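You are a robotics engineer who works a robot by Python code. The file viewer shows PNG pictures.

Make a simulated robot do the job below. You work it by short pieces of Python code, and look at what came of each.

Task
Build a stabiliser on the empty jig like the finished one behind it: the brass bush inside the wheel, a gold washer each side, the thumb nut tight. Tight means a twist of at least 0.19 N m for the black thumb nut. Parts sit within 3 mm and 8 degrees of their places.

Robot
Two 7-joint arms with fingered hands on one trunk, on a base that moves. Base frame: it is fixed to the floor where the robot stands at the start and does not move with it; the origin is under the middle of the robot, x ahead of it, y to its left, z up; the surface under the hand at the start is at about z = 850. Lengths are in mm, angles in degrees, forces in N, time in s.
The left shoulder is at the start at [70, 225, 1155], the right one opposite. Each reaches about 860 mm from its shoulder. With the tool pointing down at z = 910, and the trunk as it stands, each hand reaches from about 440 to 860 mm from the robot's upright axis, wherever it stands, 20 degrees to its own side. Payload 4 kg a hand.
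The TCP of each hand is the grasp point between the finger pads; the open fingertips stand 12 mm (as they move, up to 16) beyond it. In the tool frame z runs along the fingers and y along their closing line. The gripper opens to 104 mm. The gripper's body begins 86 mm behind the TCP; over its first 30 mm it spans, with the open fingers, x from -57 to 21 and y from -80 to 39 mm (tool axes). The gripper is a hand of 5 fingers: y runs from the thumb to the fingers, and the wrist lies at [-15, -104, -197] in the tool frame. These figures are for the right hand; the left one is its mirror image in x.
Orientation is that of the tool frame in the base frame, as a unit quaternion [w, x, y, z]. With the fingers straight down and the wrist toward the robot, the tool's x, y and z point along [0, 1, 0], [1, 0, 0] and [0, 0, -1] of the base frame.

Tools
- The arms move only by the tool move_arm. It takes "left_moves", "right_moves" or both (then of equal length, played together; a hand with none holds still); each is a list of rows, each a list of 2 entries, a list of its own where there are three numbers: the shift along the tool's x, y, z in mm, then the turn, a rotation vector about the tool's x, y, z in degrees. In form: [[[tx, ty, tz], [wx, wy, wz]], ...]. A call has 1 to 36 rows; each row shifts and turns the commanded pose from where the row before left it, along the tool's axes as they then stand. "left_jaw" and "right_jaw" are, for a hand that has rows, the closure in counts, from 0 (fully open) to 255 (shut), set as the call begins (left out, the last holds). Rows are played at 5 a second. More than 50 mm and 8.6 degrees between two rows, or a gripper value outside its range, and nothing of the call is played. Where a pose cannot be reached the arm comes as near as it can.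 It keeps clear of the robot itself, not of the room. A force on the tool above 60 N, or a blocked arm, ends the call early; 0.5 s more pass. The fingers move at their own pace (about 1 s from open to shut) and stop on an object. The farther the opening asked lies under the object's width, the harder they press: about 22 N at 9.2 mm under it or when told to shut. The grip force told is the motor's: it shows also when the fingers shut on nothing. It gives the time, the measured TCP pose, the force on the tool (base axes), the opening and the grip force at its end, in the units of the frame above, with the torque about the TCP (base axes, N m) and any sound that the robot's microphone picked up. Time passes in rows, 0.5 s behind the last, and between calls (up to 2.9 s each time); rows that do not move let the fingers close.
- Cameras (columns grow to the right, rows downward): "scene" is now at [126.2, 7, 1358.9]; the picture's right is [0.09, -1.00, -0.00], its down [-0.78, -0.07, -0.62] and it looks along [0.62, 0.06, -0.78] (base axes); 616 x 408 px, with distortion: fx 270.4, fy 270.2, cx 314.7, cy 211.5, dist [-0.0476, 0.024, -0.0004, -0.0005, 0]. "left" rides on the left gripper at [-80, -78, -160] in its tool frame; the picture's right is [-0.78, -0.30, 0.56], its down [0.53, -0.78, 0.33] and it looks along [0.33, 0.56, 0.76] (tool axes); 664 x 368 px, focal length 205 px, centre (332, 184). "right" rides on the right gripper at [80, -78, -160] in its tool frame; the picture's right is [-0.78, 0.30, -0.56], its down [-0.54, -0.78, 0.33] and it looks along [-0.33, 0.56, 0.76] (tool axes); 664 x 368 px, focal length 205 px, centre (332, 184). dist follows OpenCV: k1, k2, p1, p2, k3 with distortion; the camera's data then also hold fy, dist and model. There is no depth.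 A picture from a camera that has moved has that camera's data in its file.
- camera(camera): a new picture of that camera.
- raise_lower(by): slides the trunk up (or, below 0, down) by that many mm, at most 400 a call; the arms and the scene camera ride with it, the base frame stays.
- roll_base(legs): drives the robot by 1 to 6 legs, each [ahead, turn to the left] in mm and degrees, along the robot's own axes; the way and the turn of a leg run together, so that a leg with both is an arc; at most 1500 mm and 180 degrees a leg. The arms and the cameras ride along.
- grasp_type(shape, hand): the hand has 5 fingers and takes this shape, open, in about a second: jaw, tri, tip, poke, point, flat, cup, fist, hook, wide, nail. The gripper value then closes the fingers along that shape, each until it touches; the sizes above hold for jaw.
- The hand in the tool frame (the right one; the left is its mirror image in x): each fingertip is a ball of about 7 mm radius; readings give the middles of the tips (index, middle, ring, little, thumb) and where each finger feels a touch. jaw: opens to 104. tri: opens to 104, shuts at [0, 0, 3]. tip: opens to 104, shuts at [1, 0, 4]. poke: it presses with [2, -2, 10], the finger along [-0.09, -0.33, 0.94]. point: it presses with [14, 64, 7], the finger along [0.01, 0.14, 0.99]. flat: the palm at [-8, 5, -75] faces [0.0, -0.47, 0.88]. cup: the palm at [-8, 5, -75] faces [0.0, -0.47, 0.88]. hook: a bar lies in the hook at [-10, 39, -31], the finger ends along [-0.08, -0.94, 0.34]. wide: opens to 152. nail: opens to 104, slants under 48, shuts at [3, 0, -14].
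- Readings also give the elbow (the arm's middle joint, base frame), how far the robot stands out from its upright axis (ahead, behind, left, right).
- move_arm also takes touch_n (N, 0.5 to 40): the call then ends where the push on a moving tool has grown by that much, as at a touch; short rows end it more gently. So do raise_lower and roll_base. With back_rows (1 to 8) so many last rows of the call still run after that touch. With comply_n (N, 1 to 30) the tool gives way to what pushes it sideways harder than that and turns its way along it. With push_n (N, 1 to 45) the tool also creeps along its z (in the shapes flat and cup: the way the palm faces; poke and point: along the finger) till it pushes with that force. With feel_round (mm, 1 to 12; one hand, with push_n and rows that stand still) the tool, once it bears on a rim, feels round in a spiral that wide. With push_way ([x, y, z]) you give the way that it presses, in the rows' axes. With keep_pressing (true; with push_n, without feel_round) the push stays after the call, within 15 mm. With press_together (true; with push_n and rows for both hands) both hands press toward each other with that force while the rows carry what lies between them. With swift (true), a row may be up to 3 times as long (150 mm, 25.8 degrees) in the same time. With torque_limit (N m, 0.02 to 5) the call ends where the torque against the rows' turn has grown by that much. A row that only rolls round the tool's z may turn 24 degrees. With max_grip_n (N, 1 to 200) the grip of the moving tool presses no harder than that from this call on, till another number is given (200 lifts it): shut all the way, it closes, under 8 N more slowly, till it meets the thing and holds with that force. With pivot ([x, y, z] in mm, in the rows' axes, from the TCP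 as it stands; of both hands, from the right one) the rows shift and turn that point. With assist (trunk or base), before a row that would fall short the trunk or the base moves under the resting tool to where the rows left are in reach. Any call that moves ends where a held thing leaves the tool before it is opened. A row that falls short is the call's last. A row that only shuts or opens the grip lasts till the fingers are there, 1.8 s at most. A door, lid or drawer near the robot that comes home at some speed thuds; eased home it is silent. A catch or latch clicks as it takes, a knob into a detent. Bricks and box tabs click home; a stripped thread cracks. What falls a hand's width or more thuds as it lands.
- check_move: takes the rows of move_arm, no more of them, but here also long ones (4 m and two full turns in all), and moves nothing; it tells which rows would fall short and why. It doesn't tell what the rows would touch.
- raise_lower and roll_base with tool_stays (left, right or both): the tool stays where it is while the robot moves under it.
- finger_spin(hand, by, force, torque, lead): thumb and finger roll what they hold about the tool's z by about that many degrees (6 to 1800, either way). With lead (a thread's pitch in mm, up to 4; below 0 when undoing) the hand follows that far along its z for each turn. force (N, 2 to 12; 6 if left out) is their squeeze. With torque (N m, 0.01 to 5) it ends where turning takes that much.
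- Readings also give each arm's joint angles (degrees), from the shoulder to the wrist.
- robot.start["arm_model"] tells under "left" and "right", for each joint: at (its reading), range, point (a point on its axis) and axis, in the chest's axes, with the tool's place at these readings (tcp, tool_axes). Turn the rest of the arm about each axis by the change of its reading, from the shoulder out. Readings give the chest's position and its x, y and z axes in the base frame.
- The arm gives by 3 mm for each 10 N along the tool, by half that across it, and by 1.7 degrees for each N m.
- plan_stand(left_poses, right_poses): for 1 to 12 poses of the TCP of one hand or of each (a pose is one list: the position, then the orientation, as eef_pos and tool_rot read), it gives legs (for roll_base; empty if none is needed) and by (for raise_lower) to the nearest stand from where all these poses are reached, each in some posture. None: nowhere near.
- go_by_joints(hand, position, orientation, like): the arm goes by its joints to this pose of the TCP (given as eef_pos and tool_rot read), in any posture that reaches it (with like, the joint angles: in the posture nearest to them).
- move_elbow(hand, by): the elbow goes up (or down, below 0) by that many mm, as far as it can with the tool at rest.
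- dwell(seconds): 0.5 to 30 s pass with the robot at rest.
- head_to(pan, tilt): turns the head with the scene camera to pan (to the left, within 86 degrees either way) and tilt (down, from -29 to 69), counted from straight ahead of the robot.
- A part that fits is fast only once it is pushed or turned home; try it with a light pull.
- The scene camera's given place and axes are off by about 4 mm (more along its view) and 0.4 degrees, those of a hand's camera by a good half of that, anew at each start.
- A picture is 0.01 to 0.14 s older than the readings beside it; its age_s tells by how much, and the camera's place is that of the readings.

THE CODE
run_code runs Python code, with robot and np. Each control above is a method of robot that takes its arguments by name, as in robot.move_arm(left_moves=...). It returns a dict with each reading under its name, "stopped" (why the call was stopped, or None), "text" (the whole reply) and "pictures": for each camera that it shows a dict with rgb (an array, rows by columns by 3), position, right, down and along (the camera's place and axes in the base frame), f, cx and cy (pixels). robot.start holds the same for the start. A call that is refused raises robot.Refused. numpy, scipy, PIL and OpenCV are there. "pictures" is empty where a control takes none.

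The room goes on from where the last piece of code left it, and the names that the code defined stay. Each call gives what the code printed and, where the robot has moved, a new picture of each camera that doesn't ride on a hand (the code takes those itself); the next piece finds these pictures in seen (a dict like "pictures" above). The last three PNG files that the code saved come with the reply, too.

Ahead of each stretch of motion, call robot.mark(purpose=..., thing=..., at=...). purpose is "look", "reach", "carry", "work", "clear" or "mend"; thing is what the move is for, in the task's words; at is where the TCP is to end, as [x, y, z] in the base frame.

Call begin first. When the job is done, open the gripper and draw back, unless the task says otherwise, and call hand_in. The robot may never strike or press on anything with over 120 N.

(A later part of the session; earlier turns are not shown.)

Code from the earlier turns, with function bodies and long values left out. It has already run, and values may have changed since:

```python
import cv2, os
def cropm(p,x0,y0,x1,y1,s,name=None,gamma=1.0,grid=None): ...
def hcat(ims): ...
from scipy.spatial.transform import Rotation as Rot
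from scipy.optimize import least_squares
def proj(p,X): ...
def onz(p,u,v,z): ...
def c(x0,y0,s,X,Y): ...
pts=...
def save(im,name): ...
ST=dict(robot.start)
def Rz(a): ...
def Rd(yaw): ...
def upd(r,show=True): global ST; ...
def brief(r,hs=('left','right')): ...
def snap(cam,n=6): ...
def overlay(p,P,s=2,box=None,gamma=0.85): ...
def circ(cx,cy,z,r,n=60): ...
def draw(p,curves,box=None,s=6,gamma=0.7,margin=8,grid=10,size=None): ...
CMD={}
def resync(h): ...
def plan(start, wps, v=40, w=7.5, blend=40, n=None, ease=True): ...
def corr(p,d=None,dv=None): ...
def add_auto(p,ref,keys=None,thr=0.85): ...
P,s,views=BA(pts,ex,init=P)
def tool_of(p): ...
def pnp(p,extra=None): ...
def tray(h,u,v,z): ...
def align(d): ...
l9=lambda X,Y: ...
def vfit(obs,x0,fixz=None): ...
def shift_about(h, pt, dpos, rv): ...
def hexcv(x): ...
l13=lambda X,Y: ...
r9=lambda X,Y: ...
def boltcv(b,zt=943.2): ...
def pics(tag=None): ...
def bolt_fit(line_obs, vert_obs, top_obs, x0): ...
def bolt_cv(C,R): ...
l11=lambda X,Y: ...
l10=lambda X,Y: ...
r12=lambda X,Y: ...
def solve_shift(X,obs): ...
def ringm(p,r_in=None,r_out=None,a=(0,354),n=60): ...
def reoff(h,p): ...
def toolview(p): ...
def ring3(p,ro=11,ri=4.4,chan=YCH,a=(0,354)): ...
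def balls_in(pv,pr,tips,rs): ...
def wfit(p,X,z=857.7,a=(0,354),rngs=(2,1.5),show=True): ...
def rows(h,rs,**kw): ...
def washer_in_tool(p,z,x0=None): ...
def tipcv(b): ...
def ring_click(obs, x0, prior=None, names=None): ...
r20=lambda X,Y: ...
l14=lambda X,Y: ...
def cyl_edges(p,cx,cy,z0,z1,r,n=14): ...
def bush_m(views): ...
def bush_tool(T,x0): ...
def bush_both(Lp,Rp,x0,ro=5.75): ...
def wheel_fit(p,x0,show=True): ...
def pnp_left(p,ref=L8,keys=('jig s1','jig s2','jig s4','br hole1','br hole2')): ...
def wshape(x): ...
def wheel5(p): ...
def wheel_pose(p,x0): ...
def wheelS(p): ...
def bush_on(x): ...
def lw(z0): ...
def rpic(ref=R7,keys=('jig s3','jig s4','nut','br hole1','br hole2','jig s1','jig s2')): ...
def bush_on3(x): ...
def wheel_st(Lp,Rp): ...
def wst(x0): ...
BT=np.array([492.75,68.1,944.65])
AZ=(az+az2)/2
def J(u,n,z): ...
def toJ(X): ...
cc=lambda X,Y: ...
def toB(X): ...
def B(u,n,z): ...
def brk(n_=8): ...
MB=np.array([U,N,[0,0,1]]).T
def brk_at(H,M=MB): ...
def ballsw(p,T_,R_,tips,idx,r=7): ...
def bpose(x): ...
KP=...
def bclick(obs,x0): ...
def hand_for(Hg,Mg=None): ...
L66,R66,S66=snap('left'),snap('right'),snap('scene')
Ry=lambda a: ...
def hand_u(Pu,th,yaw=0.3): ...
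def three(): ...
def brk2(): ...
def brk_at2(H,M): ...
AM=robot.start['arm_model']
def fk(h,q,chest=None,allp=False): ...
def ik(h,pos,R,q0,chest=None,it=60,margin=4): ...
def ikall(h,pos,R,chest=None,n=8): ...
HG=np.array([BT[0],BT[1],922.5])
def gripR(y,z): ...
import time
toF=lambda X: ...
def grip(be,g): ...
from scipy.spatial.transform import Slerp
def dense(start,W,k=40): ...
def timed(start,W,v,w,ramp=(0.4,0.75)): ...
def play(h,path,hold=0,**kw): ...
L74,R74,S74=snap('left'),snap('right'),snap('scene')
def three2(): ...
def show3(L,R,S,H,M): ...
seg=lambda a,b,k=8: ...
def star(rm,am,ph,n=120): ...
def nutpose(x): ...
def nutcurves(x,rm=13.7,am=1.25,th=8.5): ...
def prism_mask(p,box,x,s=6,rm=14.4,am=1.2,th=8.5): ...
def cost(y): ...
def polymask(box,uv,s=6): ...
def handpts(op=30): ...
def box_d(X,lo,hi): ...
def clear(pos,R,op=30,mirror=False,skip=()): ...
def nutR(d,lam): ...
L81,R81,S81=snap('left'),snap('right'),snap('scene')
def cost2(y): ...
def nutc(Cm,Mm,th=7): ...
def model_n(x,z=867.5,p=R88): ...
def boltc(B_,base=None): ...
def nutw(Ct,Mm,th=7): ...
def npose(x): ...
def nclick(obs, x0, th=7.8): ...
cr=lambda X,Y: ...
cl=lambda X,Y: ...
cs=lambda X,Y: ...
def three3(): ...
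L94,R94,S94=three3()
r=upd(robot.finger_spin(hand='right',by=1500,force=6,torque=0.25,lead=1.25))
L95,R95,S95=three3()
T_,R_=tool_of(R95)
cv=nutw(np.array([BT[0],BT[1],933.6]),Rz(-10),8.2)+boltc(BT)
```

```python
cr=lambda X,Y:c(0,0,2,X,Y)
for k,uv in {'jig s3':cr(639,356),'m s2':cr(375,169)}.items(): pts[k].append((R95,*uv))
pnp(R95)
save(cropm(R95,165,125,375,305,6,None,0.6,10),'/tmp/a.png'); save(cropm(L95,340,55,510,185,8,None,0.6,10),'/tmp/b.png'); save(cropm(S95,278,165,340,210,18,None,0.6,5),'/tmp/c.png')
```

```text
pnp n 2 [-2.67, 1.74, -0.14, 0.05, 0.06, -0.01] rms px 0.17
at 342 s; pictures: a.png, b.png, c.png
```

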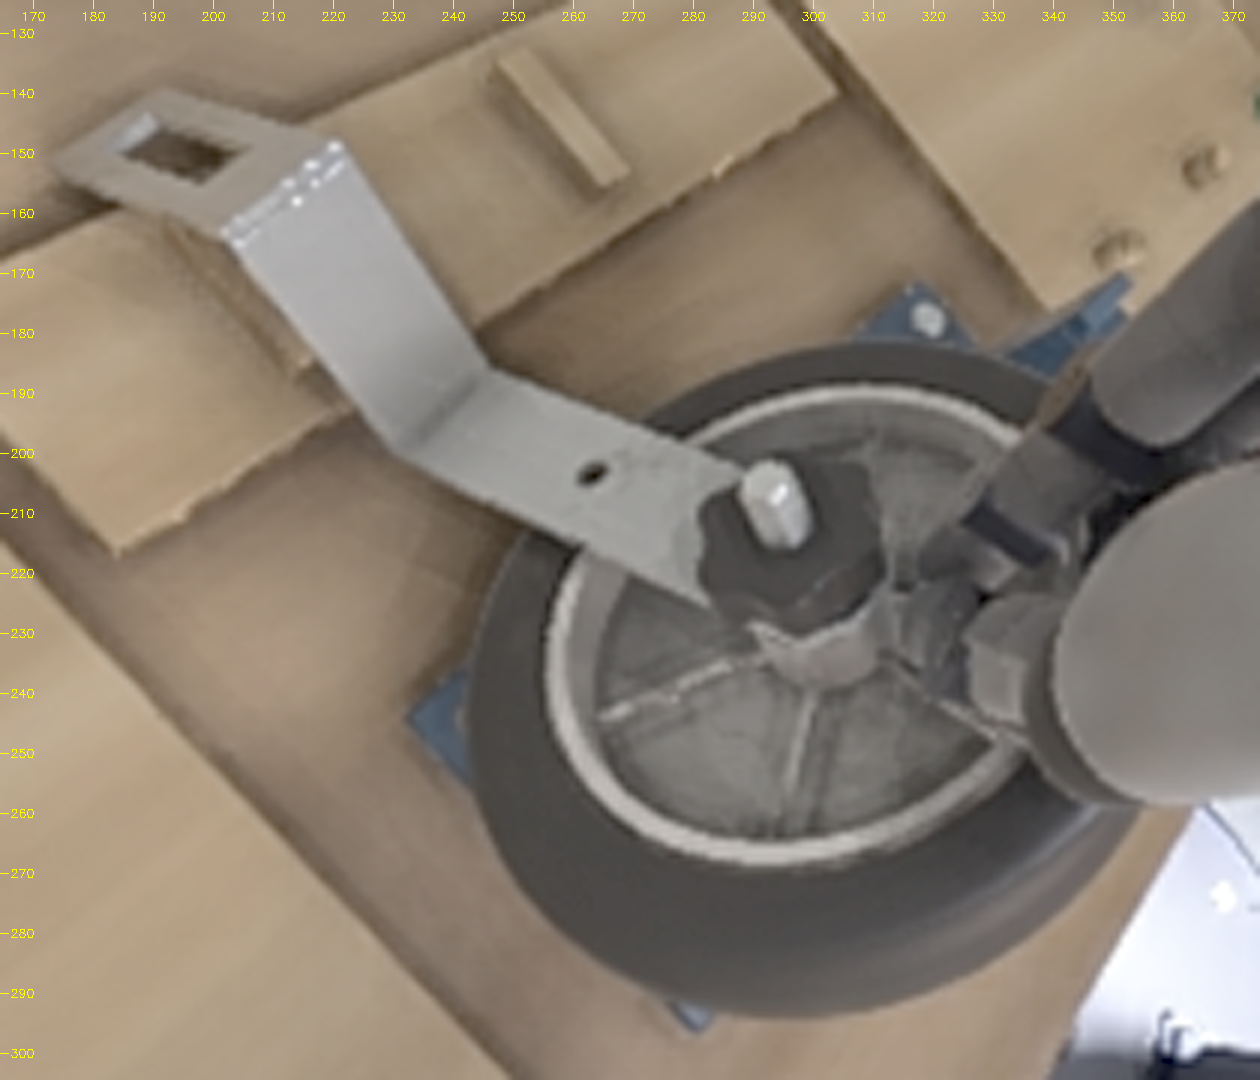

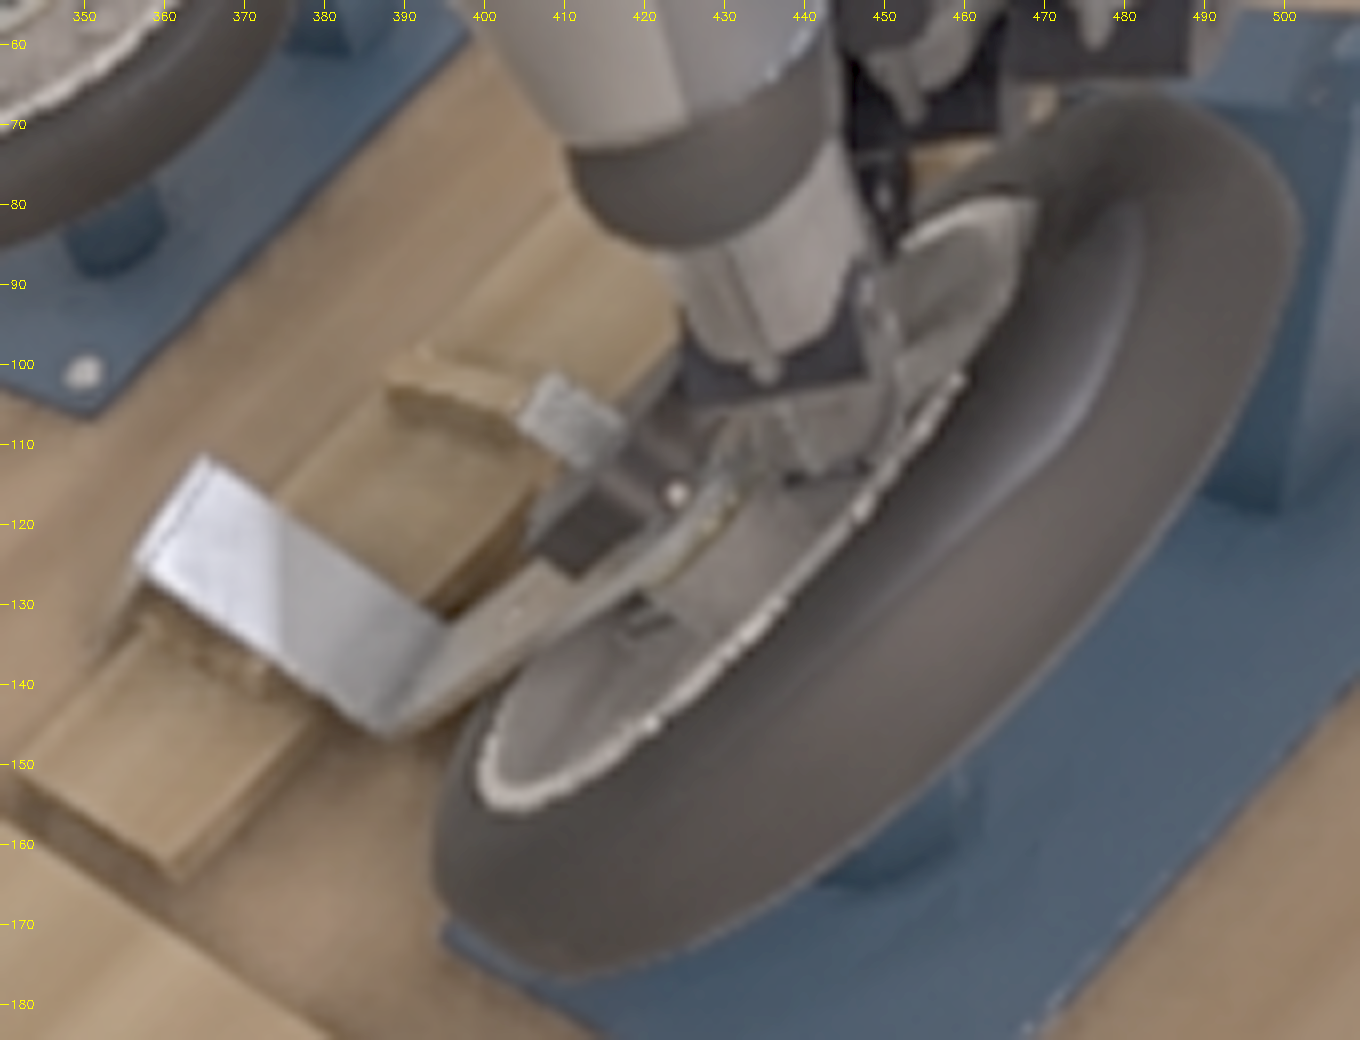

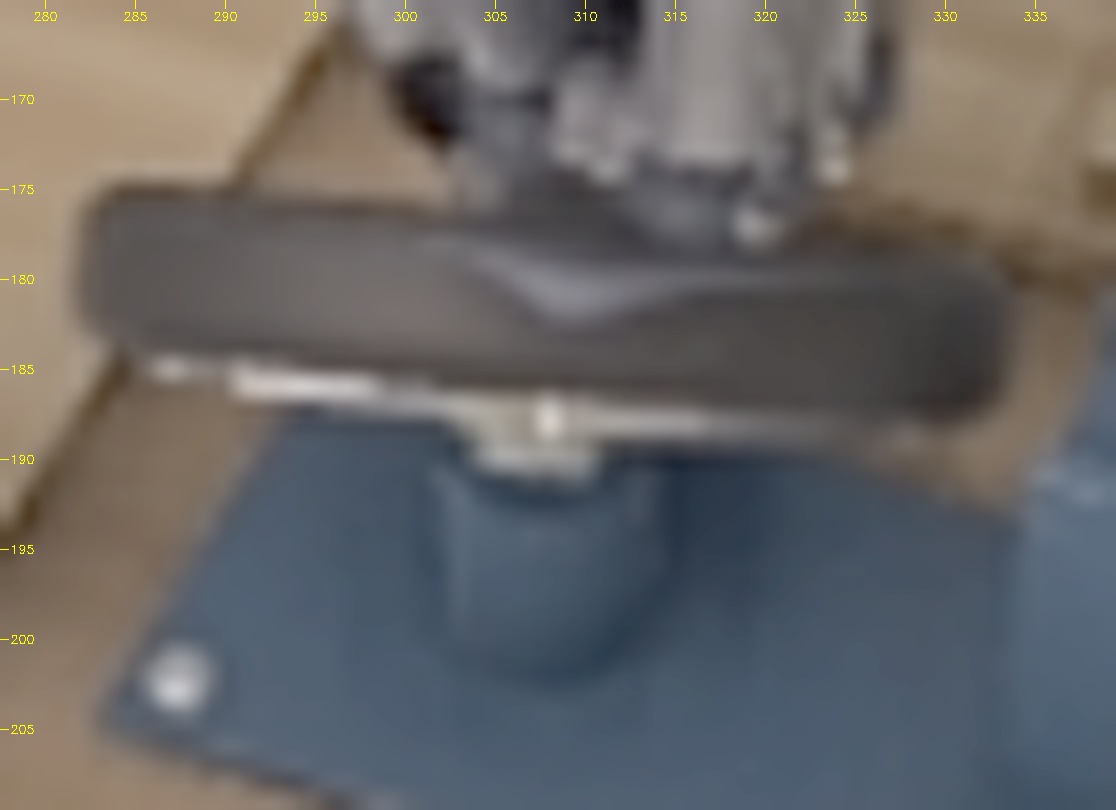

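```python
KP.update({'tip':(0,0,22.15),'lin_p':(88,12,0),'lin_m':(88,-12,0),'lout_p':(91,12,-3)})
cr=lambda X,Y:c(165,125,6,X,Y); cl=lambda X,Y:c(340,55,8,X,Y)
obs=[(R95,'h2b',cr(593,474)),(R95,'tip',cr(765,477)),(R95,'tp',cr(229,240)),(R95,'tm',cr(343,148)),(R95,'ep',cr(52,163)),(R95,'em',cr(163,89)),(R95,'lin_m',cr(492,370)),(R95,'lin_p',cr(405,450)),(R95,'s1p',cr(200,186)),(R95,'s1m',cr(247,150)),(L95,'tp',cl(140,560)),(L95,'tm',cl(207,457)),(L95,'lin_m',cl(443,625)),(L95,'lout_p',cl(385,738)),(L95,'tip',cl(537,400))]
M0=Rz(5)@Ry(33)
xa=bclick(obs,[512,68,915,*np.degrees(Rot.from_matrix(MB.T@M0).as_rotvec())]); HA,MA=bpose(xa)
print(HA,'\n',MA); print('tilt',np.degrees(np.arccos(MA[2,2])),'toward az',np.degrees(np.arctan2(MA[1,2],MA[0,2])),'bracket az',np.degrees(np.arctan2(MA[1,0],MA[0,0])))
def asm(H,M,rr=48.,rt=66.):
    cs_=[circ(0,0,-6,rr,60),circ(0,0,-19,rt,80),circ(0,0,22.15,3.2,16),circ(0,0,11,15.5,30),circ(0,0,-34.5,11,30),circ(0,0,-40,7,20)]
    return brk_at2(H,M)[:2]+[H+cv@M.T for cv in cs_]
for nm,q in dict(headbottom=(0,0,-40),washer1=(0,0,-34.5),wheelc=(0,0,-19),heel=(91,0,-3),end=(140,0,52)).items(): print(nm,np.round(HA+MA@np.array(q),1),np.round(toJ(HA+MA@np.array(q)),1))
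print('tyre low',(HA+circ(0,0,-30,64,80)@MA.T)[:,2].min())
T_,R_=tool_of(R95); print('tool',T_); 
for t in ST['right_fingertips']: print('tip in stack',np.round(MA.T@(T_+R_@np.array(t)-HA),1))
save(draw(R95,asm(HA,MA),(165,125,375,305),6),'/tmp/a.png'); save(draw(L95,asm(HA,MA),(340,55,510,185),8),'/tmp/b.png'); save(draw(S95,asm(HA,MA)+[circ(BT[0],BT[1],888,14,30)],(278,165,340,210),18),'/tmp/c.png')
```

```text
click fit [512.41, 66.8, 916.3, -43.45, 29.1, 91.38] [ 0.8  0.1 -0.   0.4 -1.2 -1.1 -0.3 -1.  -0.7  0.4  0.4 -0.3 -0.1 -1.2 -0.7  0.1  1.1  0.1  1.5  0.  -0.5  0.5 -0.3  0.3  0.9  0.3  0.7  0.9  0.1 -0.4]
[512.41  66.8  916.3 ] 
 [[ 0.68  0.11  0.73]
 [-0.15  0.99 -0.02]
 [-0.72 -0.09  0.69]]
tilt 46.510558875495754 toward az -1.1894941770847023 bracket az -12.04714943488734
headbottom [483.4  67.4 888.8] [  3.3  -8.8 888.8]
washer1 [487.4  67.3 892.6] [  2.2  -4.9 892.6]
wheelc [498.6  67.1 903.2] [ -0.6   5.9 903.2]
heel [572.1  53.6 848.8] [ -8.   80.2 848.8]
end [645.3  45.7 851.4] [-20.6 152.7 851.4]
tyre low 849.2334525398278
tool [492.3   63.57 937.  ]
tip in stack [-23.6 -10.3  -1.6]
tip in stack [-68.8  -9.8  26. ]
tip in stack [-85.6 -11.5  19.3]
tip in stack [-98.6 -12.6  16.4]
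tip in stack [-27.2  -0.4  -2.9]
at 342 s; pictures: a.png, b.png, c.png
```

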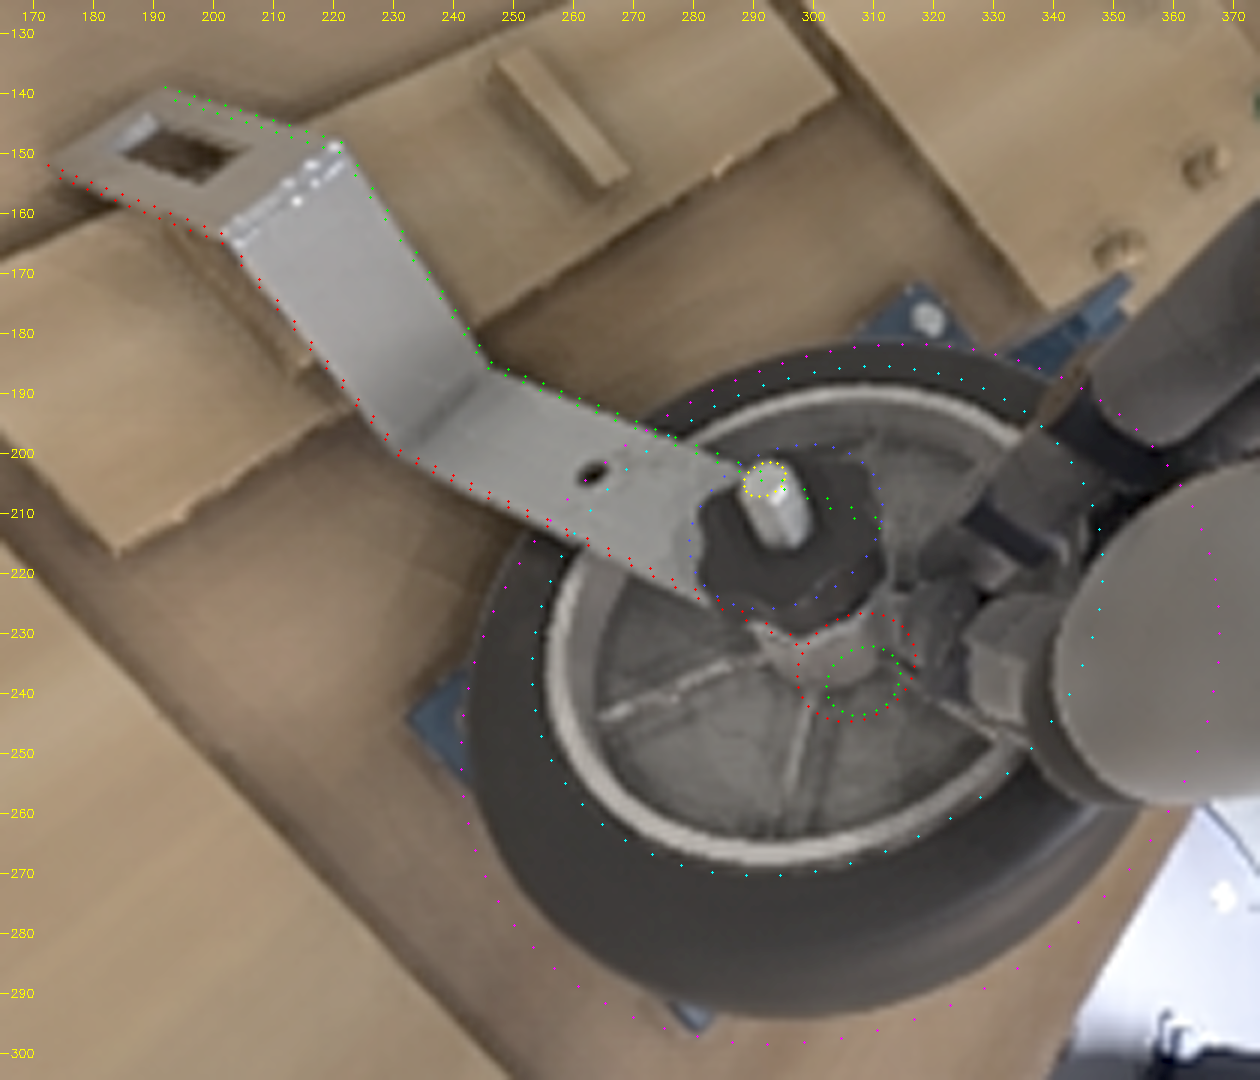

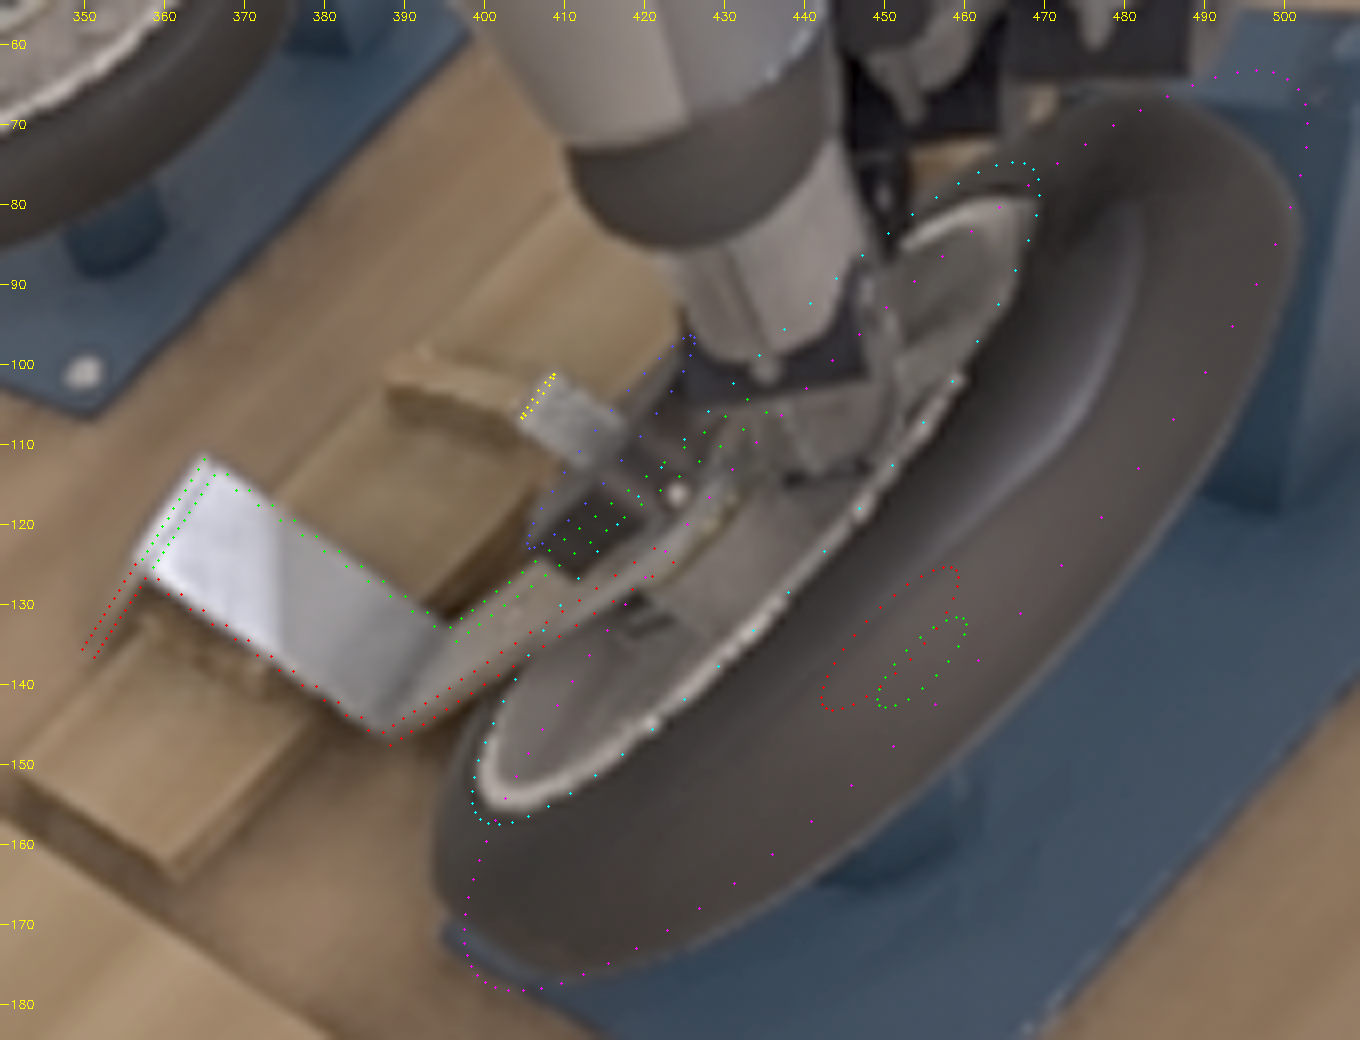

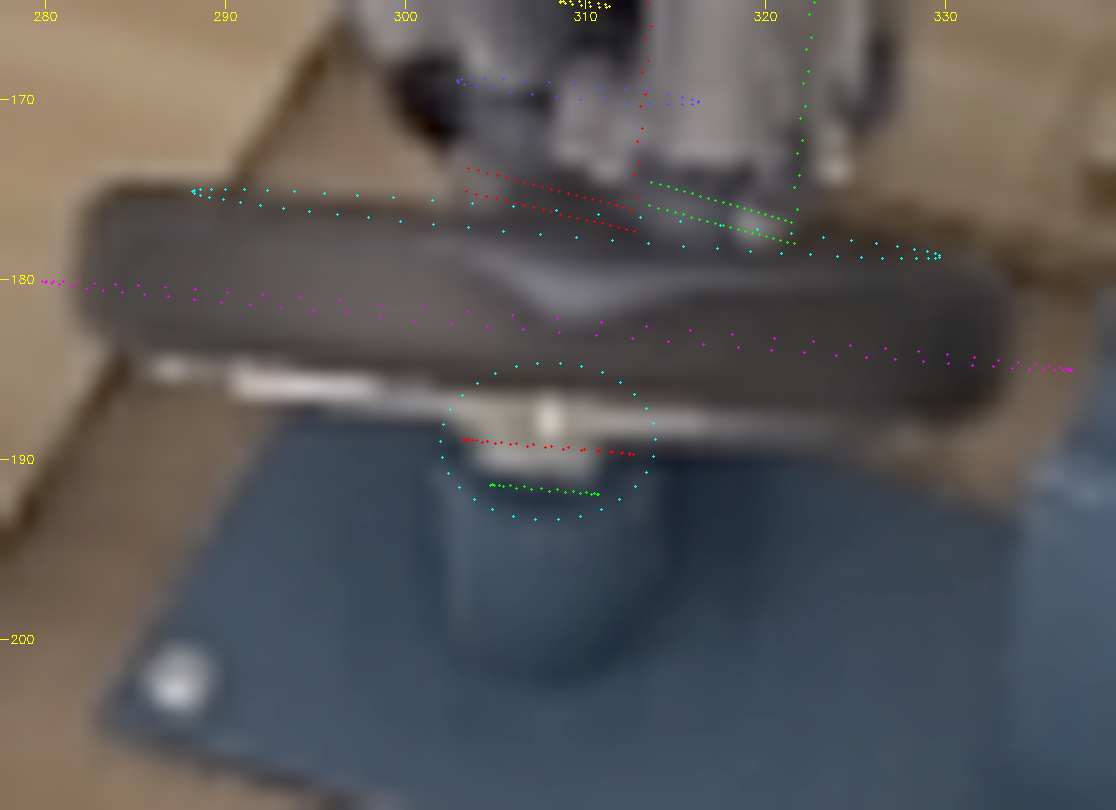

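```python
def wgrip(phi,lean,e,sgn=None):
    # grip in the stack frame: tool y at phi from the bracket; lean and chord offset e measured toward the bracket's side
    y=np.array([np.cos(np.radians(phi)),np.sin(np.radians(phi)),0]); b=np.array([1.,0,0])-y*y[0]; b/=np.linalg.norm(b)
    z=-(np.cos(np.radians(lean))*np.array([0,0,1.])+np.sin(np.radians(lean))*b)
    G=gripR(y,z); return np.array([0,0,-19.])+e*b+z*4,G
def stack_path(n=7):
    out=[]; sl=Slerp([0,1],Rot.from_matrix([MA,Rz(-8)]))
    for s in (0,0.33,0.66,1): out.append((HA+(HG+[0,0,15]-HA)*s,sl(s).as_matrix()))
    for a in (-32,-56,-80,AZ): out.append((HG+[0,0,15],Rz(a)))
    return out+[(HG,MB)]
SP=stack_path()
def track(h,g,G,chest,n=10):
    best=None
    sols=ikall(h,SP[0][0]+SP[0][1]@g,SP[0][1]@G,chest,n)
    lo,hi=np.array(AM[h]['range']).T
    for q in sols:
        Q=[q]; ok=True
        for H_,M_ in SP[1:]:
            q2,e=ik(h,H_+M_@g,M_@G,Q[-1],chest,40)
            if e>5e-3 or np.abs(q2-Q[-1]).max()>60: ok=False; break
            Q.append(q2)
        if ok:
            Q=np.array(Q); m=min((Q-lo).min(),(hi-Q).min())
            if best is None or m>best[0]: best=(m,Q)
    return len(sols),best
c0=np.array(ST['chest position']); t0=time.time()
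for h,phis in (('right',(90,70,50)),('left',(90,70,50))):
    for phi in phis:
        for lean in (0,-20,-40):
            for dz in (0,):
                n,b=track(h,*wgrip(phi,lean,15),c0+[0,0,dz])
                print(h,phi,lean,dz,n,None if b is None else (round(b[0]),np.round(b[1][0]).astype(int).tolist(),np.round(b[1][3]).astype(int).tolist(),np.round(b[1][-1]).astype(int).tolist()))
print(time.time()-t0)
```

```text
right 90 0 0 0 None
right 90 -20 0 6 (12, [84, -5, -96, 27, 132, -81, -48], [104, 15, -117, 89, 90, -27, -9], [102, -11, -117, 72, 75, -88, 94])
right 90 -40 0 7 None
right 70 0 0 0 None
right 70 -20 0 4 (8, [86, -2, -95, 39, 117, -77, -22], [103, 13, -114, 94, 63, -40, 31], [94, -15, -109, 58, 74, -103, 101])
right 70 -40 0 6 None
right 50 0 0 6 (4, [74, -9, -47, 26, 72, -96, -2], [60, 11, -56, 90, 45, -79, 20], [86, -8, -95, 69, 61, -110, 130])
right 50 -20 0 5 None
right 50 -40 0 5 None
left 90 0 0 0 None
left 90 -20 0 5 (4, [92, -12, -124, 31, 105, -111, 110], [99, 8, -111, 89, 71, -101, 168], [109, 34, -128, 105, 63, -26, 83])
left 90 -40 0 6 (4, [88, 5, -97, 64, -104, 111, -41], [91, 12, -108, 100, -132, 107, 4], [110, 35, -139, 101, -144, -1, -60])
left 70 0 0 0 None
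left 70 -20 0 9 (5, [86, 3, -93, 50, 80, -110, 105], [91, 17, -101, 99, 53, -101, 150], [98, 39, -113, 97, 99, -30, 24])
left 70 -40 0 10 (4, [101, 12, -115, 76, 95, -84, 129], [87, 22, -104, 110, 34, -98, 168], [109, 30, -141, 87, 15, 27, 131])
left 50 0 0 6 (7, [89, -8, -109, 29, 96, -108, 66], [105, 11, -115, 92, 72, -87, 124], [108, 33, -124, 100, 96, -28, 8])
left 50 -20 0 8 (19, [90, 11, -98, 61, 91, -96, 93], [97, 23, -108, 107, 51, -84, 139], [92, 37, -105, 87, 122, -43, -16])
left 50 -40 0 7 (4, [118, 8, -143, 82, 126, -50, 104], [104, 26, -124, 116, 33, -71, 168], [105, 22, -142, 71, 11, 52, 125])
3.147678852081299
at 342 s; pictures: none, as the robot has not moved
```

```python
def widepts(op=140):
    o=(op-144)/2; dz=-(op-144)*0.33
    S_=[(-5.8,78.3+o,-11.3+dz,7.5),(-6,80+o,-5+dz,4),(-6,70+o*.8,-32+dz,10),(-7,57+o*.5,-54,11),(-8,32,-82,14),(10.7,78.7+o,-9+dz,7.5),(10.7,80.5+o,-3+dz,4),(27.6,78.9+o,-12.8+dz,7.5),(27.6,80.5+o,-7+dz,4),(44.3,73+o,-33.8+dz,7.5),(27,70+o*.8,-33+dz,10),
        (0,-79.8-o,-10.8+dz,8),(0,-82-o,-5+dz,4),(0,-73-o*.8,-32+dz,11),(0,-64-o*.5,-55,13),(-2,-56,-78,21),(-2,-52,-95,24),(10,20,-88,20),(38,18,-90,20),(0,-15,-115,24),(34,-15,-115,24),(15,-55,-140,38),(15,-80,-168,40),(15,-104,-197,48),(-80,-78,-160,24),(-45,-82,-168,14)]
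    return np.array(S_,float)
def wclear(pos,R,H_,M_,op=140):
    S_=widepts(op); X=pos+S_[:,:3]@R.T; Xj=np.array([toJ(x) for x in X]); Xs=(X-H_)@M_; out={}
    for k,(lo,hi) in {'post':([70,-17,855],[88,18,926]),'plate':([-26,-36,800],[120,36,855]),'bench':([-900,-900,800],[900,900,850]),'lboard':([-400,-90,800],[-48,160,857]),'bboard':([-55,88,800],[115,130,867]),'model':([0,183,850],[135,315,950])}.items(): out[k]=round(float((box_d(Xj,lo,hi)-S_[:,3]).min()),1)
    for k,(lo,hi) in {'upper':([88,-12,52],[140.5,12,55]),'riser':([88,-12,-3],[91,12,55]),'lower':([-12,-12,-3],[88,12,0]),'nut':([-15,-15,0],[15,15,22])}.items(): out[k]=round(float((box_d(Xs,lo,hi)-S_[:,3]).min()),1)
    rr=np.hypot(Xs[:,0],Xs[:,1]); out['tyre']=round(float((np.hypot(np.maximum(0,rr-54),np.maximum(0,np.abs(Xs[:,2]+19)-5))-6-S_[:,3]).min()),1)
    return out
for phi in (50,55,60,65):
    for lean in (-15,-22):
        g,G=wgrip(phi,lean,13)
        n,b=track('left',g,G,c0)
        print(phi,lean,None if b is None else (round(b[0]),np.round(b[1][0]).astype(int).tolist(),np.round(b[1][3]).astype(int).tolist(),np.round(b[1][-1]).astype(int).tolist()))
        print('    ',wclear(HA+MA@g,MA@G,HA,MA,134)); 
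g,G=wgrip(60,-18,13)
for H_,M_ in SP: cl_=wclear(H_+M_@g,M_@G,H_,M_,122); print(np.round(H_+M_@g),'cam',np.round(H_+M_@g+M_@G@[-80,-78,-160]),'post',cl_['post'],'model',cl_['model'])
```

```text
50 -15 (11, [86, 7, -91, 55, 84, -104, 87], [91, 23, -100, 104, 50, -92, 131], [89, 38, -100, 90, 110, -44, -9])
     {'post': 6.4, 'plate': 16.9, 'bench': -0.9, 'lboard': -5.4, 'bboard': 27.5, 'model': 77.5, 'upper': 47.0, 'riser': 36.6, 'lower': 21.3, 'nut': 19.5, 'tyre': 3.7}
50 -22 (5, [76, 11, -71, 64, 67, -110, 92], [72, 26, -80, 108, 33, -99, 123], [75, 37, -81, 85, 107, -56, -11])
     {'post': 6.3, 'plate': 17.4, 'bench': -0.3, 'lboard': -4.7, 'bboard': 29.9, 'model': 94.1, 'upper': 52.9, 'riser': 37.1, 'lower': 23.1, 'nut': 17.8, 'tyre': 1.8}
55 -15 (9, [87, 5, -93, 53, 84, -106, 91], [92, 21, -101, 102, 53, -94, 135], [92, 38, -104, 92, 107, -40, -1])
     {'post': 2.1, 'plate': 21.0, 'bench': 1.6, 'lboard': -4.0, 'bboard': 31.5, 'model': 69.8, 'upper': 51.3, 'riser': 43.0, 'lower': 25.5, 'nut': 19.4, 'tyre': 3.7}
55 -22 (15, [88, 11, -94, 62, 86, -100, 99], [93, 24, -104, 107, 48, -89, 143], [91, 38, -104, 88, 119, -42, -9])
     {'post': 2.1, 'plate': 21.6, 'bench': 2.1, 'lboard': -4.0, 'bboard': 34.1, 'model': 87.3, 'upper': 57.3, 'riser': 43.6, 'lower': 27.2, 'nut': 17.4, 'tyre': 1.8}
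60 -15 (4, [84, 3, -87, 50, 77, -111, 93], [86, 20, -94, 100, 49, -101, 136], [89, 39, -99, 95, 97, -41, 10])
     {'post': -2.3, 'plate': 25.7, 'bench': 4.5, 'lboard': -2.5, 'bboard': 35.9, 'model': 62.0, 'upper': 55.7, 'riser': 49.0, 'lower': 29.5, 'nut': 19.3, 'tyre': 3.7}
60 -22 (5, [81, 8, -81, 60, 72, -110, 101], [81, 23, -90, 105, 40, -101, 138], [84, 40, -94, 91, 106, -44, 3])
     {'post': -2.2, 'plate': 26.3, 'bench': 5.0, 'lboard': -2.0, 'bboard': 38.8, 'model': 80.5, 'upper': 61.9, 'riser': 50.0, 'lower': 31.0, 'nut': 16.9, 'tyre': 1.8}
65 -15 (8, [90, 1, -102, 46, -90, 107, -84], [99, 16, -109, 98, -118, 93, -33], [103, 36, -119, 97, -77, 28, -162])
     {'post': -6.7, 'plate': 30.5, 'bench': 7.6, 'lboard': 0.6, 'bboard': 40.9, 'model': 54.4, 'upper': 60.3, 'riser': 54.8, 'lower': 33.1, 'nut': 19.1, 'tyre': 3.7}
65 -22 (5, [83, 7, -85, 57, 75, -110, 104], [85, 21, -94, 103, 45, -102, 144], [89, 40, -101, 94, 104, -38, 11])
     {'post': -6.5, 'plate': 31.1, 'bench': 8.2, 'lboard': 1.2, 'bboard': 43.8, 'model': 73.5, 'upper': 66.4, 'riser': 56.4, 'lower': 34.3, 'nut': 16.4, 'tyre': 1.8}
[503.  58. 892.] cam [ 612.  -22. 1033.] post -3.5 model 70.0
[504.  59. 898.] cam [ 571.  -21. 1063.] post -5.2 model 116.1
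[504.  59. 905.] cam [ 526.  -20. 1083.] post -6.3 model 142.6
[504.  59. 915.] cam [ 477.  -19. 1092.] post -6.7 model 143.7
[499.  56. 915.] cam [ 443.   -5. 1092.] post 18.6 model 118.8
[494.  54. 915.] cam [ 418.   22. 1092.] post 47.0 model 106.1
[488.  55. 915.] cam [ 405.   56. 1092.] post 59.5 model 107.2
[483.  58. 915.] cam [ 409.   96. 1092.] post 29.6 model 103.8
[483.  58. 900.] cam [ 409.   96. 1077.] post 29.6 model 103.8
at 342 s; pictures: none, as the robot has not moved
```

```python
q=corr(R66); print('left board',[np.round(toJ(onz(q,*c(0,0,2,*uv),857)),1) for uv in [(217,482),(507,207)]])
q=corr(R95); cr=lambda X,Y:c(165,125,6,X,Y)
print('left board',[np.round(toJ(onz(q,*uv,857)),1) for uv in [c(0,0,2,133,224),c(0,0,2,577,690)]])
print('plate',[np.round(toJ(onz(q,*cr(*uv),855)),1) for uv in [(406,718),(697,1032),(915,281)]])
print('bracket board',[np.round(toJ(onz(q,*cr(*uv),857)),1) for uv in [(118,555),(838,92)]])
# tyre: rounded section, fit radius, half width and corner to the outline in the three views
def tyre_outline(p,H_,M_,ro,hw,rc,zc):
    q=corr(p); a=np.radians(np.arange(0,360,15)); pts_=[]
    for s_ in (1,-1):
        for t in np.radians(np.arange(0,91,15)): pts_.append(circ(0,0,zc+s_*(hw-rc+rc*np.sin(t)),ro-rc+rc*np.cos(t),120))
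    uv=proj(q,H_+np.vstack(pts_)@M_.T); return cv2.convexHull(uv.astype(np.float32))
cl=lambda X,Y:c(340,55,8,X,Y); cs=lambda X,Y:c(278,165,18,X,Y)
ob=[(R95,cr(*uv)) for uv in [(466,730),(490,600),(500,870),(600,965),(800,1019),(1000,965),(1130,840),(900,340),(760,358),(1010,357)]]+[(L95,cl(*uv)) for uv in [(432,850),(470,945),(570,980),(700,950),(900,810),(1100,620),(1250,390),(1300,230),(1240,125),(1150,97),(1040,122),(455,740)]]+[(S95,cs(*uv)) for uv in [(76,270),(90,205),(130,184),(1015,330),(990,275),(1000,395),(940,425),(90,330),(700,412),(300,200)]]
def ff(x):
    Mx=MA@Rot.from_rotvec(np.radians([x[4],x[5],0])).as_matrix(); Hx=HA+x[6:9]; hs={id(p):tyre_outline(p,Hx,Mx,*x[:4]) for p in (R95,L95,S95)}
    return np.array([cv2.pointPolygonTest(hs[id(p)],(float(u),float(v)),True) for p,(u,v) in ob]+[(x[3]+19)*0.5,x[4]*0.3,x[5]*0.3,*(x[6:9]*0.4)])
x0=np.array([60,11,7,-19,0,0,0,0,0.]); s=least_squares(ff,x0,jac=lambda x:np.array([(ff(x+e*0.1)-ff(x-e*0.1))/0.2 for e in np.eye(9)]).T); print(np.round(s.x,2),np.round(s.fun,1))
TY=s.x; MW=MA@Rot.from_rotvec(np.radians([TY[4],TY[5],0])).as_matrix(); WC=HA+TY[6:9]+MW@[0,0,TY[3]]; print(WC,MW[:,2])
```

```text
left board [array([-75.6, -78.2, 857. ]), array([-78.7, 217.8, 857. ])]
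left board [array([-76.2, 218. , 857. ]), array([-75.1, -76.3, 857. ])]
plate [array([-50.4,  39.3, 855. ]), array([-50. , -38.4, 855. ]), array([100.3,  41. , 855. ])]
bracket board [array([-65.5,  89.1, 857. ]), array([118. ,  90.7, 857. ])]
[ 61.24  10.77   8.57 -18.14   0.15  -2.32   0.02   1.6    1.91] [ 0.2  0.1 -0.5  0.6  0.7 -0.6 -0.4  0.1  0.  -0.9  0.3 -0.6 -0.2 -0.7  0.3 -0.3  0.5 -0.3 -0.1  0.7  0.2 -0.6  0.4 -0.2 -0.5  0.6  0.5  0.5  0.2  0.6  0.5
 -0.1  0.4  0.  -0.7  0.   0.6  0.8]
[499.78  68.61 905.2 ] [ 0.7  -0.01  0.72]
at 342 s; pictures: none, as the robot has not moved
```

```python
def wclear(pos,R,C_,M_,op=140):
    S_=widepts(op); X=pos+S_[:,:3]@R.T; Xj=np.array([toJ(x) for x in X]); Xs=(X-C_)@M_+[0,0,-18.5]; out={}
    for k,(lo,hi) in {'post':([70,-17,855],[88,18,926]),'plate':([-50,-39,800],[100,41,855]),'bench':([-900,-900,800],[900,900,850]),'lboard':([-400,-78,800],[-76,218,857]),'bboard':([-65,89,800],[118,130,867]),'model':([0,183,850],[135,315,950])}.items():
        d=box_d(Xj,lo,hi)-S_[:,3]; out[k]=(round(float(d.min()),1),int(d.argmin()))
    for k,(lo,hi) in {'upper':([88,-12,52],[140.5,12,55]),'riser':([88,-12,-3],[91,12,55]),'lower':([-12,-12,-3],[88,12,0]),'nut':([-15,-15,0],[15,15,22])}.items():
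        d=box_d(Xs,lo,hi)-S_[:,3]; out[k]=(round(float(d.min()),1),int(d.argmin()))
    rr=np.hypot(Xs[:,0],Xs[:,1]); d=np.hypot(np.maximum(0,rr-52.6),np.maximum(0,np.abs(Xs[:,2]+18.5)-2.3))-8.5-S_[:,3]; out['tyre']=(round(float(d.min()),1),int(d.argmin()))
    return out
def wg(phi,lean,e,h=-2,s=0,psi=0):
    # grip in the wheel frame (origin: wheel centre)
    y=np.array([np.cos(np.radians(phi)),np.sin(np.radians(phi)),0]); b=np.array([1.,0,0])-y*y[0]; b/=np.linalg.norm(b); a=np.array([0,0,1.])
    y,a=np.cos(np.radians(psi))*y+np.sin(np.radians(psi))*a,np.cos(np.radians(psi))*a-np.sin(np.radians(psi))*y
    z=-(np.cos(np.radians(lean))*a+np.sin(np.radians(lean))*b); G=gripR(y,z)
    return e*b+h*a+s*y+z*3.5,G
for phi in (44,48,52,56):
    for e in (6,12):
        for s_ in (0,2):
            g,G=wg(phi,-18,e,-1.5,s_,1.5); cl_=wclear(WC+MW@g,MW@G,WC,MW,132)
            print(phi,e,s_,{k:cl_[k] for k in ('post','bench','plate','tyre','lower')})
```

```text
44 6 0 {'post': (16.3, 12), 'bench': (4.4, 1), 'plate': (0.7, 1), 'tyre': (4.1, 10), 'lower': (20.7, 2)}
44 6 2 {'post': (16.2, 12), 'bench': (3.4, 1), 'plate': (0.7, 1), 'tyre': (2.9, 11), 'lower': (22.0, 2)}
44 12 0 {'post': (11.1, 12), 'bench': (2.0, 1), 'plate': (-0.5, 6), 'tyre': (2.4, 10), 'lower': (16.5, 2)}
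44 12 2 {'post': (10.9, 12), 'bench': (0.9, 1), 'plate': (0.5, 6), 'tyre': (3.3, 13), 'lower': (17.8, 2)}
48 6 0 {'post': (11.6, 12), 'bench': (6.2, 1), 'plate': (1.4, 1), 'tyre': (4.1, 10), 'lower': (23.9, 2)}
48 6 2 {'post': (11.6, 12), 'bench': (5.2, 1), 'plate': (1.3, 1), 'tyre': (2.9, 11), 'lower': (25.4, 2)}
48 12 0 {'post': (7.0, 12), 'bench': (3.5, 1), 'plate': (0.8, 1), 'tyre': (2.4, 10), 'lower': (20.0, 2)}
48 12 2 {'post': (7.0, 12), 'bench': (2.5, 1), 'plate': (1.1, 1), 'tyre': (3.3, 13), 'lower': (21.5, 2)}
52 6 0 {'post': (7.4, 12), 'bench': (8.2, 1), 'plate': (4.9, 1), 'tyre': (4.1, 10), 'lower': (27.0, 2)}
52 6 2 {'post': (7.7, 12), 'bench': (7.2, 1), 'plate': (5.3, 1), 'tyre': (2.9, 11), 'lower': (28.5, 2)}
52 12 0 {'post': (3.3, 12), 'bench': (5.3, 1), 'plate': (0.8, 1), 'tyre': (2.4, 10), 'lower': (23.4, 2)}
52 12 2 {'post': (3.3, 12), 'bench': (4.3, 1), 'plate': (1.2, 1), 'tyre': (3.3, 13), 'lower': (24.9, 2)}
56 6 0 {'post': (3.7, 12), 'bench': (10.4, 1), 'plate': (8.8, 1), 'tyre': (4.1, 10), 'lower': (29.8, 2)}
56 6 2 {'post': (4.0, 12), 'bench': (9.5, 1), 'plate': (9.4, 1), 'tyre': (2.9, 11), 'lower': (31.5, 2)}
56 12 0 {'post': (-0.4, 12), 'bench': (7.2, 1), 'plate': (4.5, 1), 'tyre': (2.4, 10), 'lower': (26.5, 2)}
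56 12 2 {'post': (-0.3, 12), 'bench': (6.3, 1), 'plate': (5.1, 1), 'tyre': (3.3, 13), 'lower': (28.2, 2)}
at 342 s; pictures: none, as the robot has not moved
```

```python
reoff('right',R95)
p0,Rr=CMD['right']; Rpk=nutR(np.array([np.cos(np.radians(27)),np.sin(np.radians(27)),0]),20); park=(np.array([478,-185,950.]),Rpk)
W=[(p0+[0,0,45],Rr),(p0+[0,-15,85],Rd(-72)),(np.array([490,-30,1030.]),Rd(-35)),(np.array([484,-125,1005.]),nutR(np.array([1,0,0.]),10)),park]
path=plan(CMD['right'],W,26,7.5,25,None,True); print(len(path))
robot.mark(purpose='mend',thing='tipped stabiliser',at=park[0].tolist())
r=play('right',path)
L96,R96,S96=snap('left'),snap('right'),snap('scene'); pnp_left(L96,keys=('jig s2','jig s4'))
add_auto(R96,R81,keys=['jig s3','jig s4'],thr=0.8); 
try: pnp(R96)
except Exception: print('no pnp')
add_auto(S96,S74,keys=['jig s2','jig s4','jig s3'],thr=0.8); pnp(S96)
def wheelc(C_,M_): return [C_+cv@M_.T for cv in (circ(0,0,0,61.2,80),circ(0,0,12,45,60))]
save(overlay(R96,P,2),'/tmp/a.png'); save(draw(L96,brk_at2(HA,MA)[:2]+wheelc(WC,MW),(340,45,510,185),7),'/tmp/b.png'); save(draw(S96,brk_at2(HA,MA)[:2]+wheelc(WC,MW),(270,140,360,215),12),'/tmp/c.png')
```

```text
tool [492.3   63.57 937.  ] reading [493.3  62.7 939.2] rot err [ 0.21 -0.1  -0.1 ]
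24
stopped: None
t: 347.4 | right joints allow a turn about the tool's z of: [350.0, 0.0]
right pos [ 477.2 -186.4  951.5] rot [19.64  4.52 26.96] F [0.4, 0.5, 0.1] T [0.01, 0.01, -0.01] w 0.0 gf 9.3 tip
   tips [[1.5, 2.9, 4.4], [-8.7, -1.7, -58.5], [-24.5, -4.4, -65.0], [-37.6, -4.9, -68.9], [-1.6, -5.9, 2.9]] q [91.4, 60.8, -95.0, 103.6, -82.3, 45.2, -161.1]
   meas-cmd [-0.8 -1.4  1.5]
jig s2 0.99 [-0.2 -1.2  0. ]; jig s4 0.99 [ 0.4 -1.   0. ]; 
pnp n 2 [-0.05, 0.92, 0.07, 0.02, 0.0, -0.03] rms px 0.24
jig s4 0.99 [-1.   0.4  0. ]; 
pnp n 1 [0.65, -0.2, -0.07, -0.01, -0.03, -0.02] rms px 0.09
jig s2 0.92 [0.4 0.  0. ]; jig s4 0.99 [-0.4  0.2  0. ]; jig s3 0.98 [-0.6 -0.4  0. ]; 
pnp n 3 [0.05, 0.02, 0.03, -0.01, -0.01, 0.01] rms px 0.12
at 347 s; pictures: scene, a.png, b.png, c.png
```

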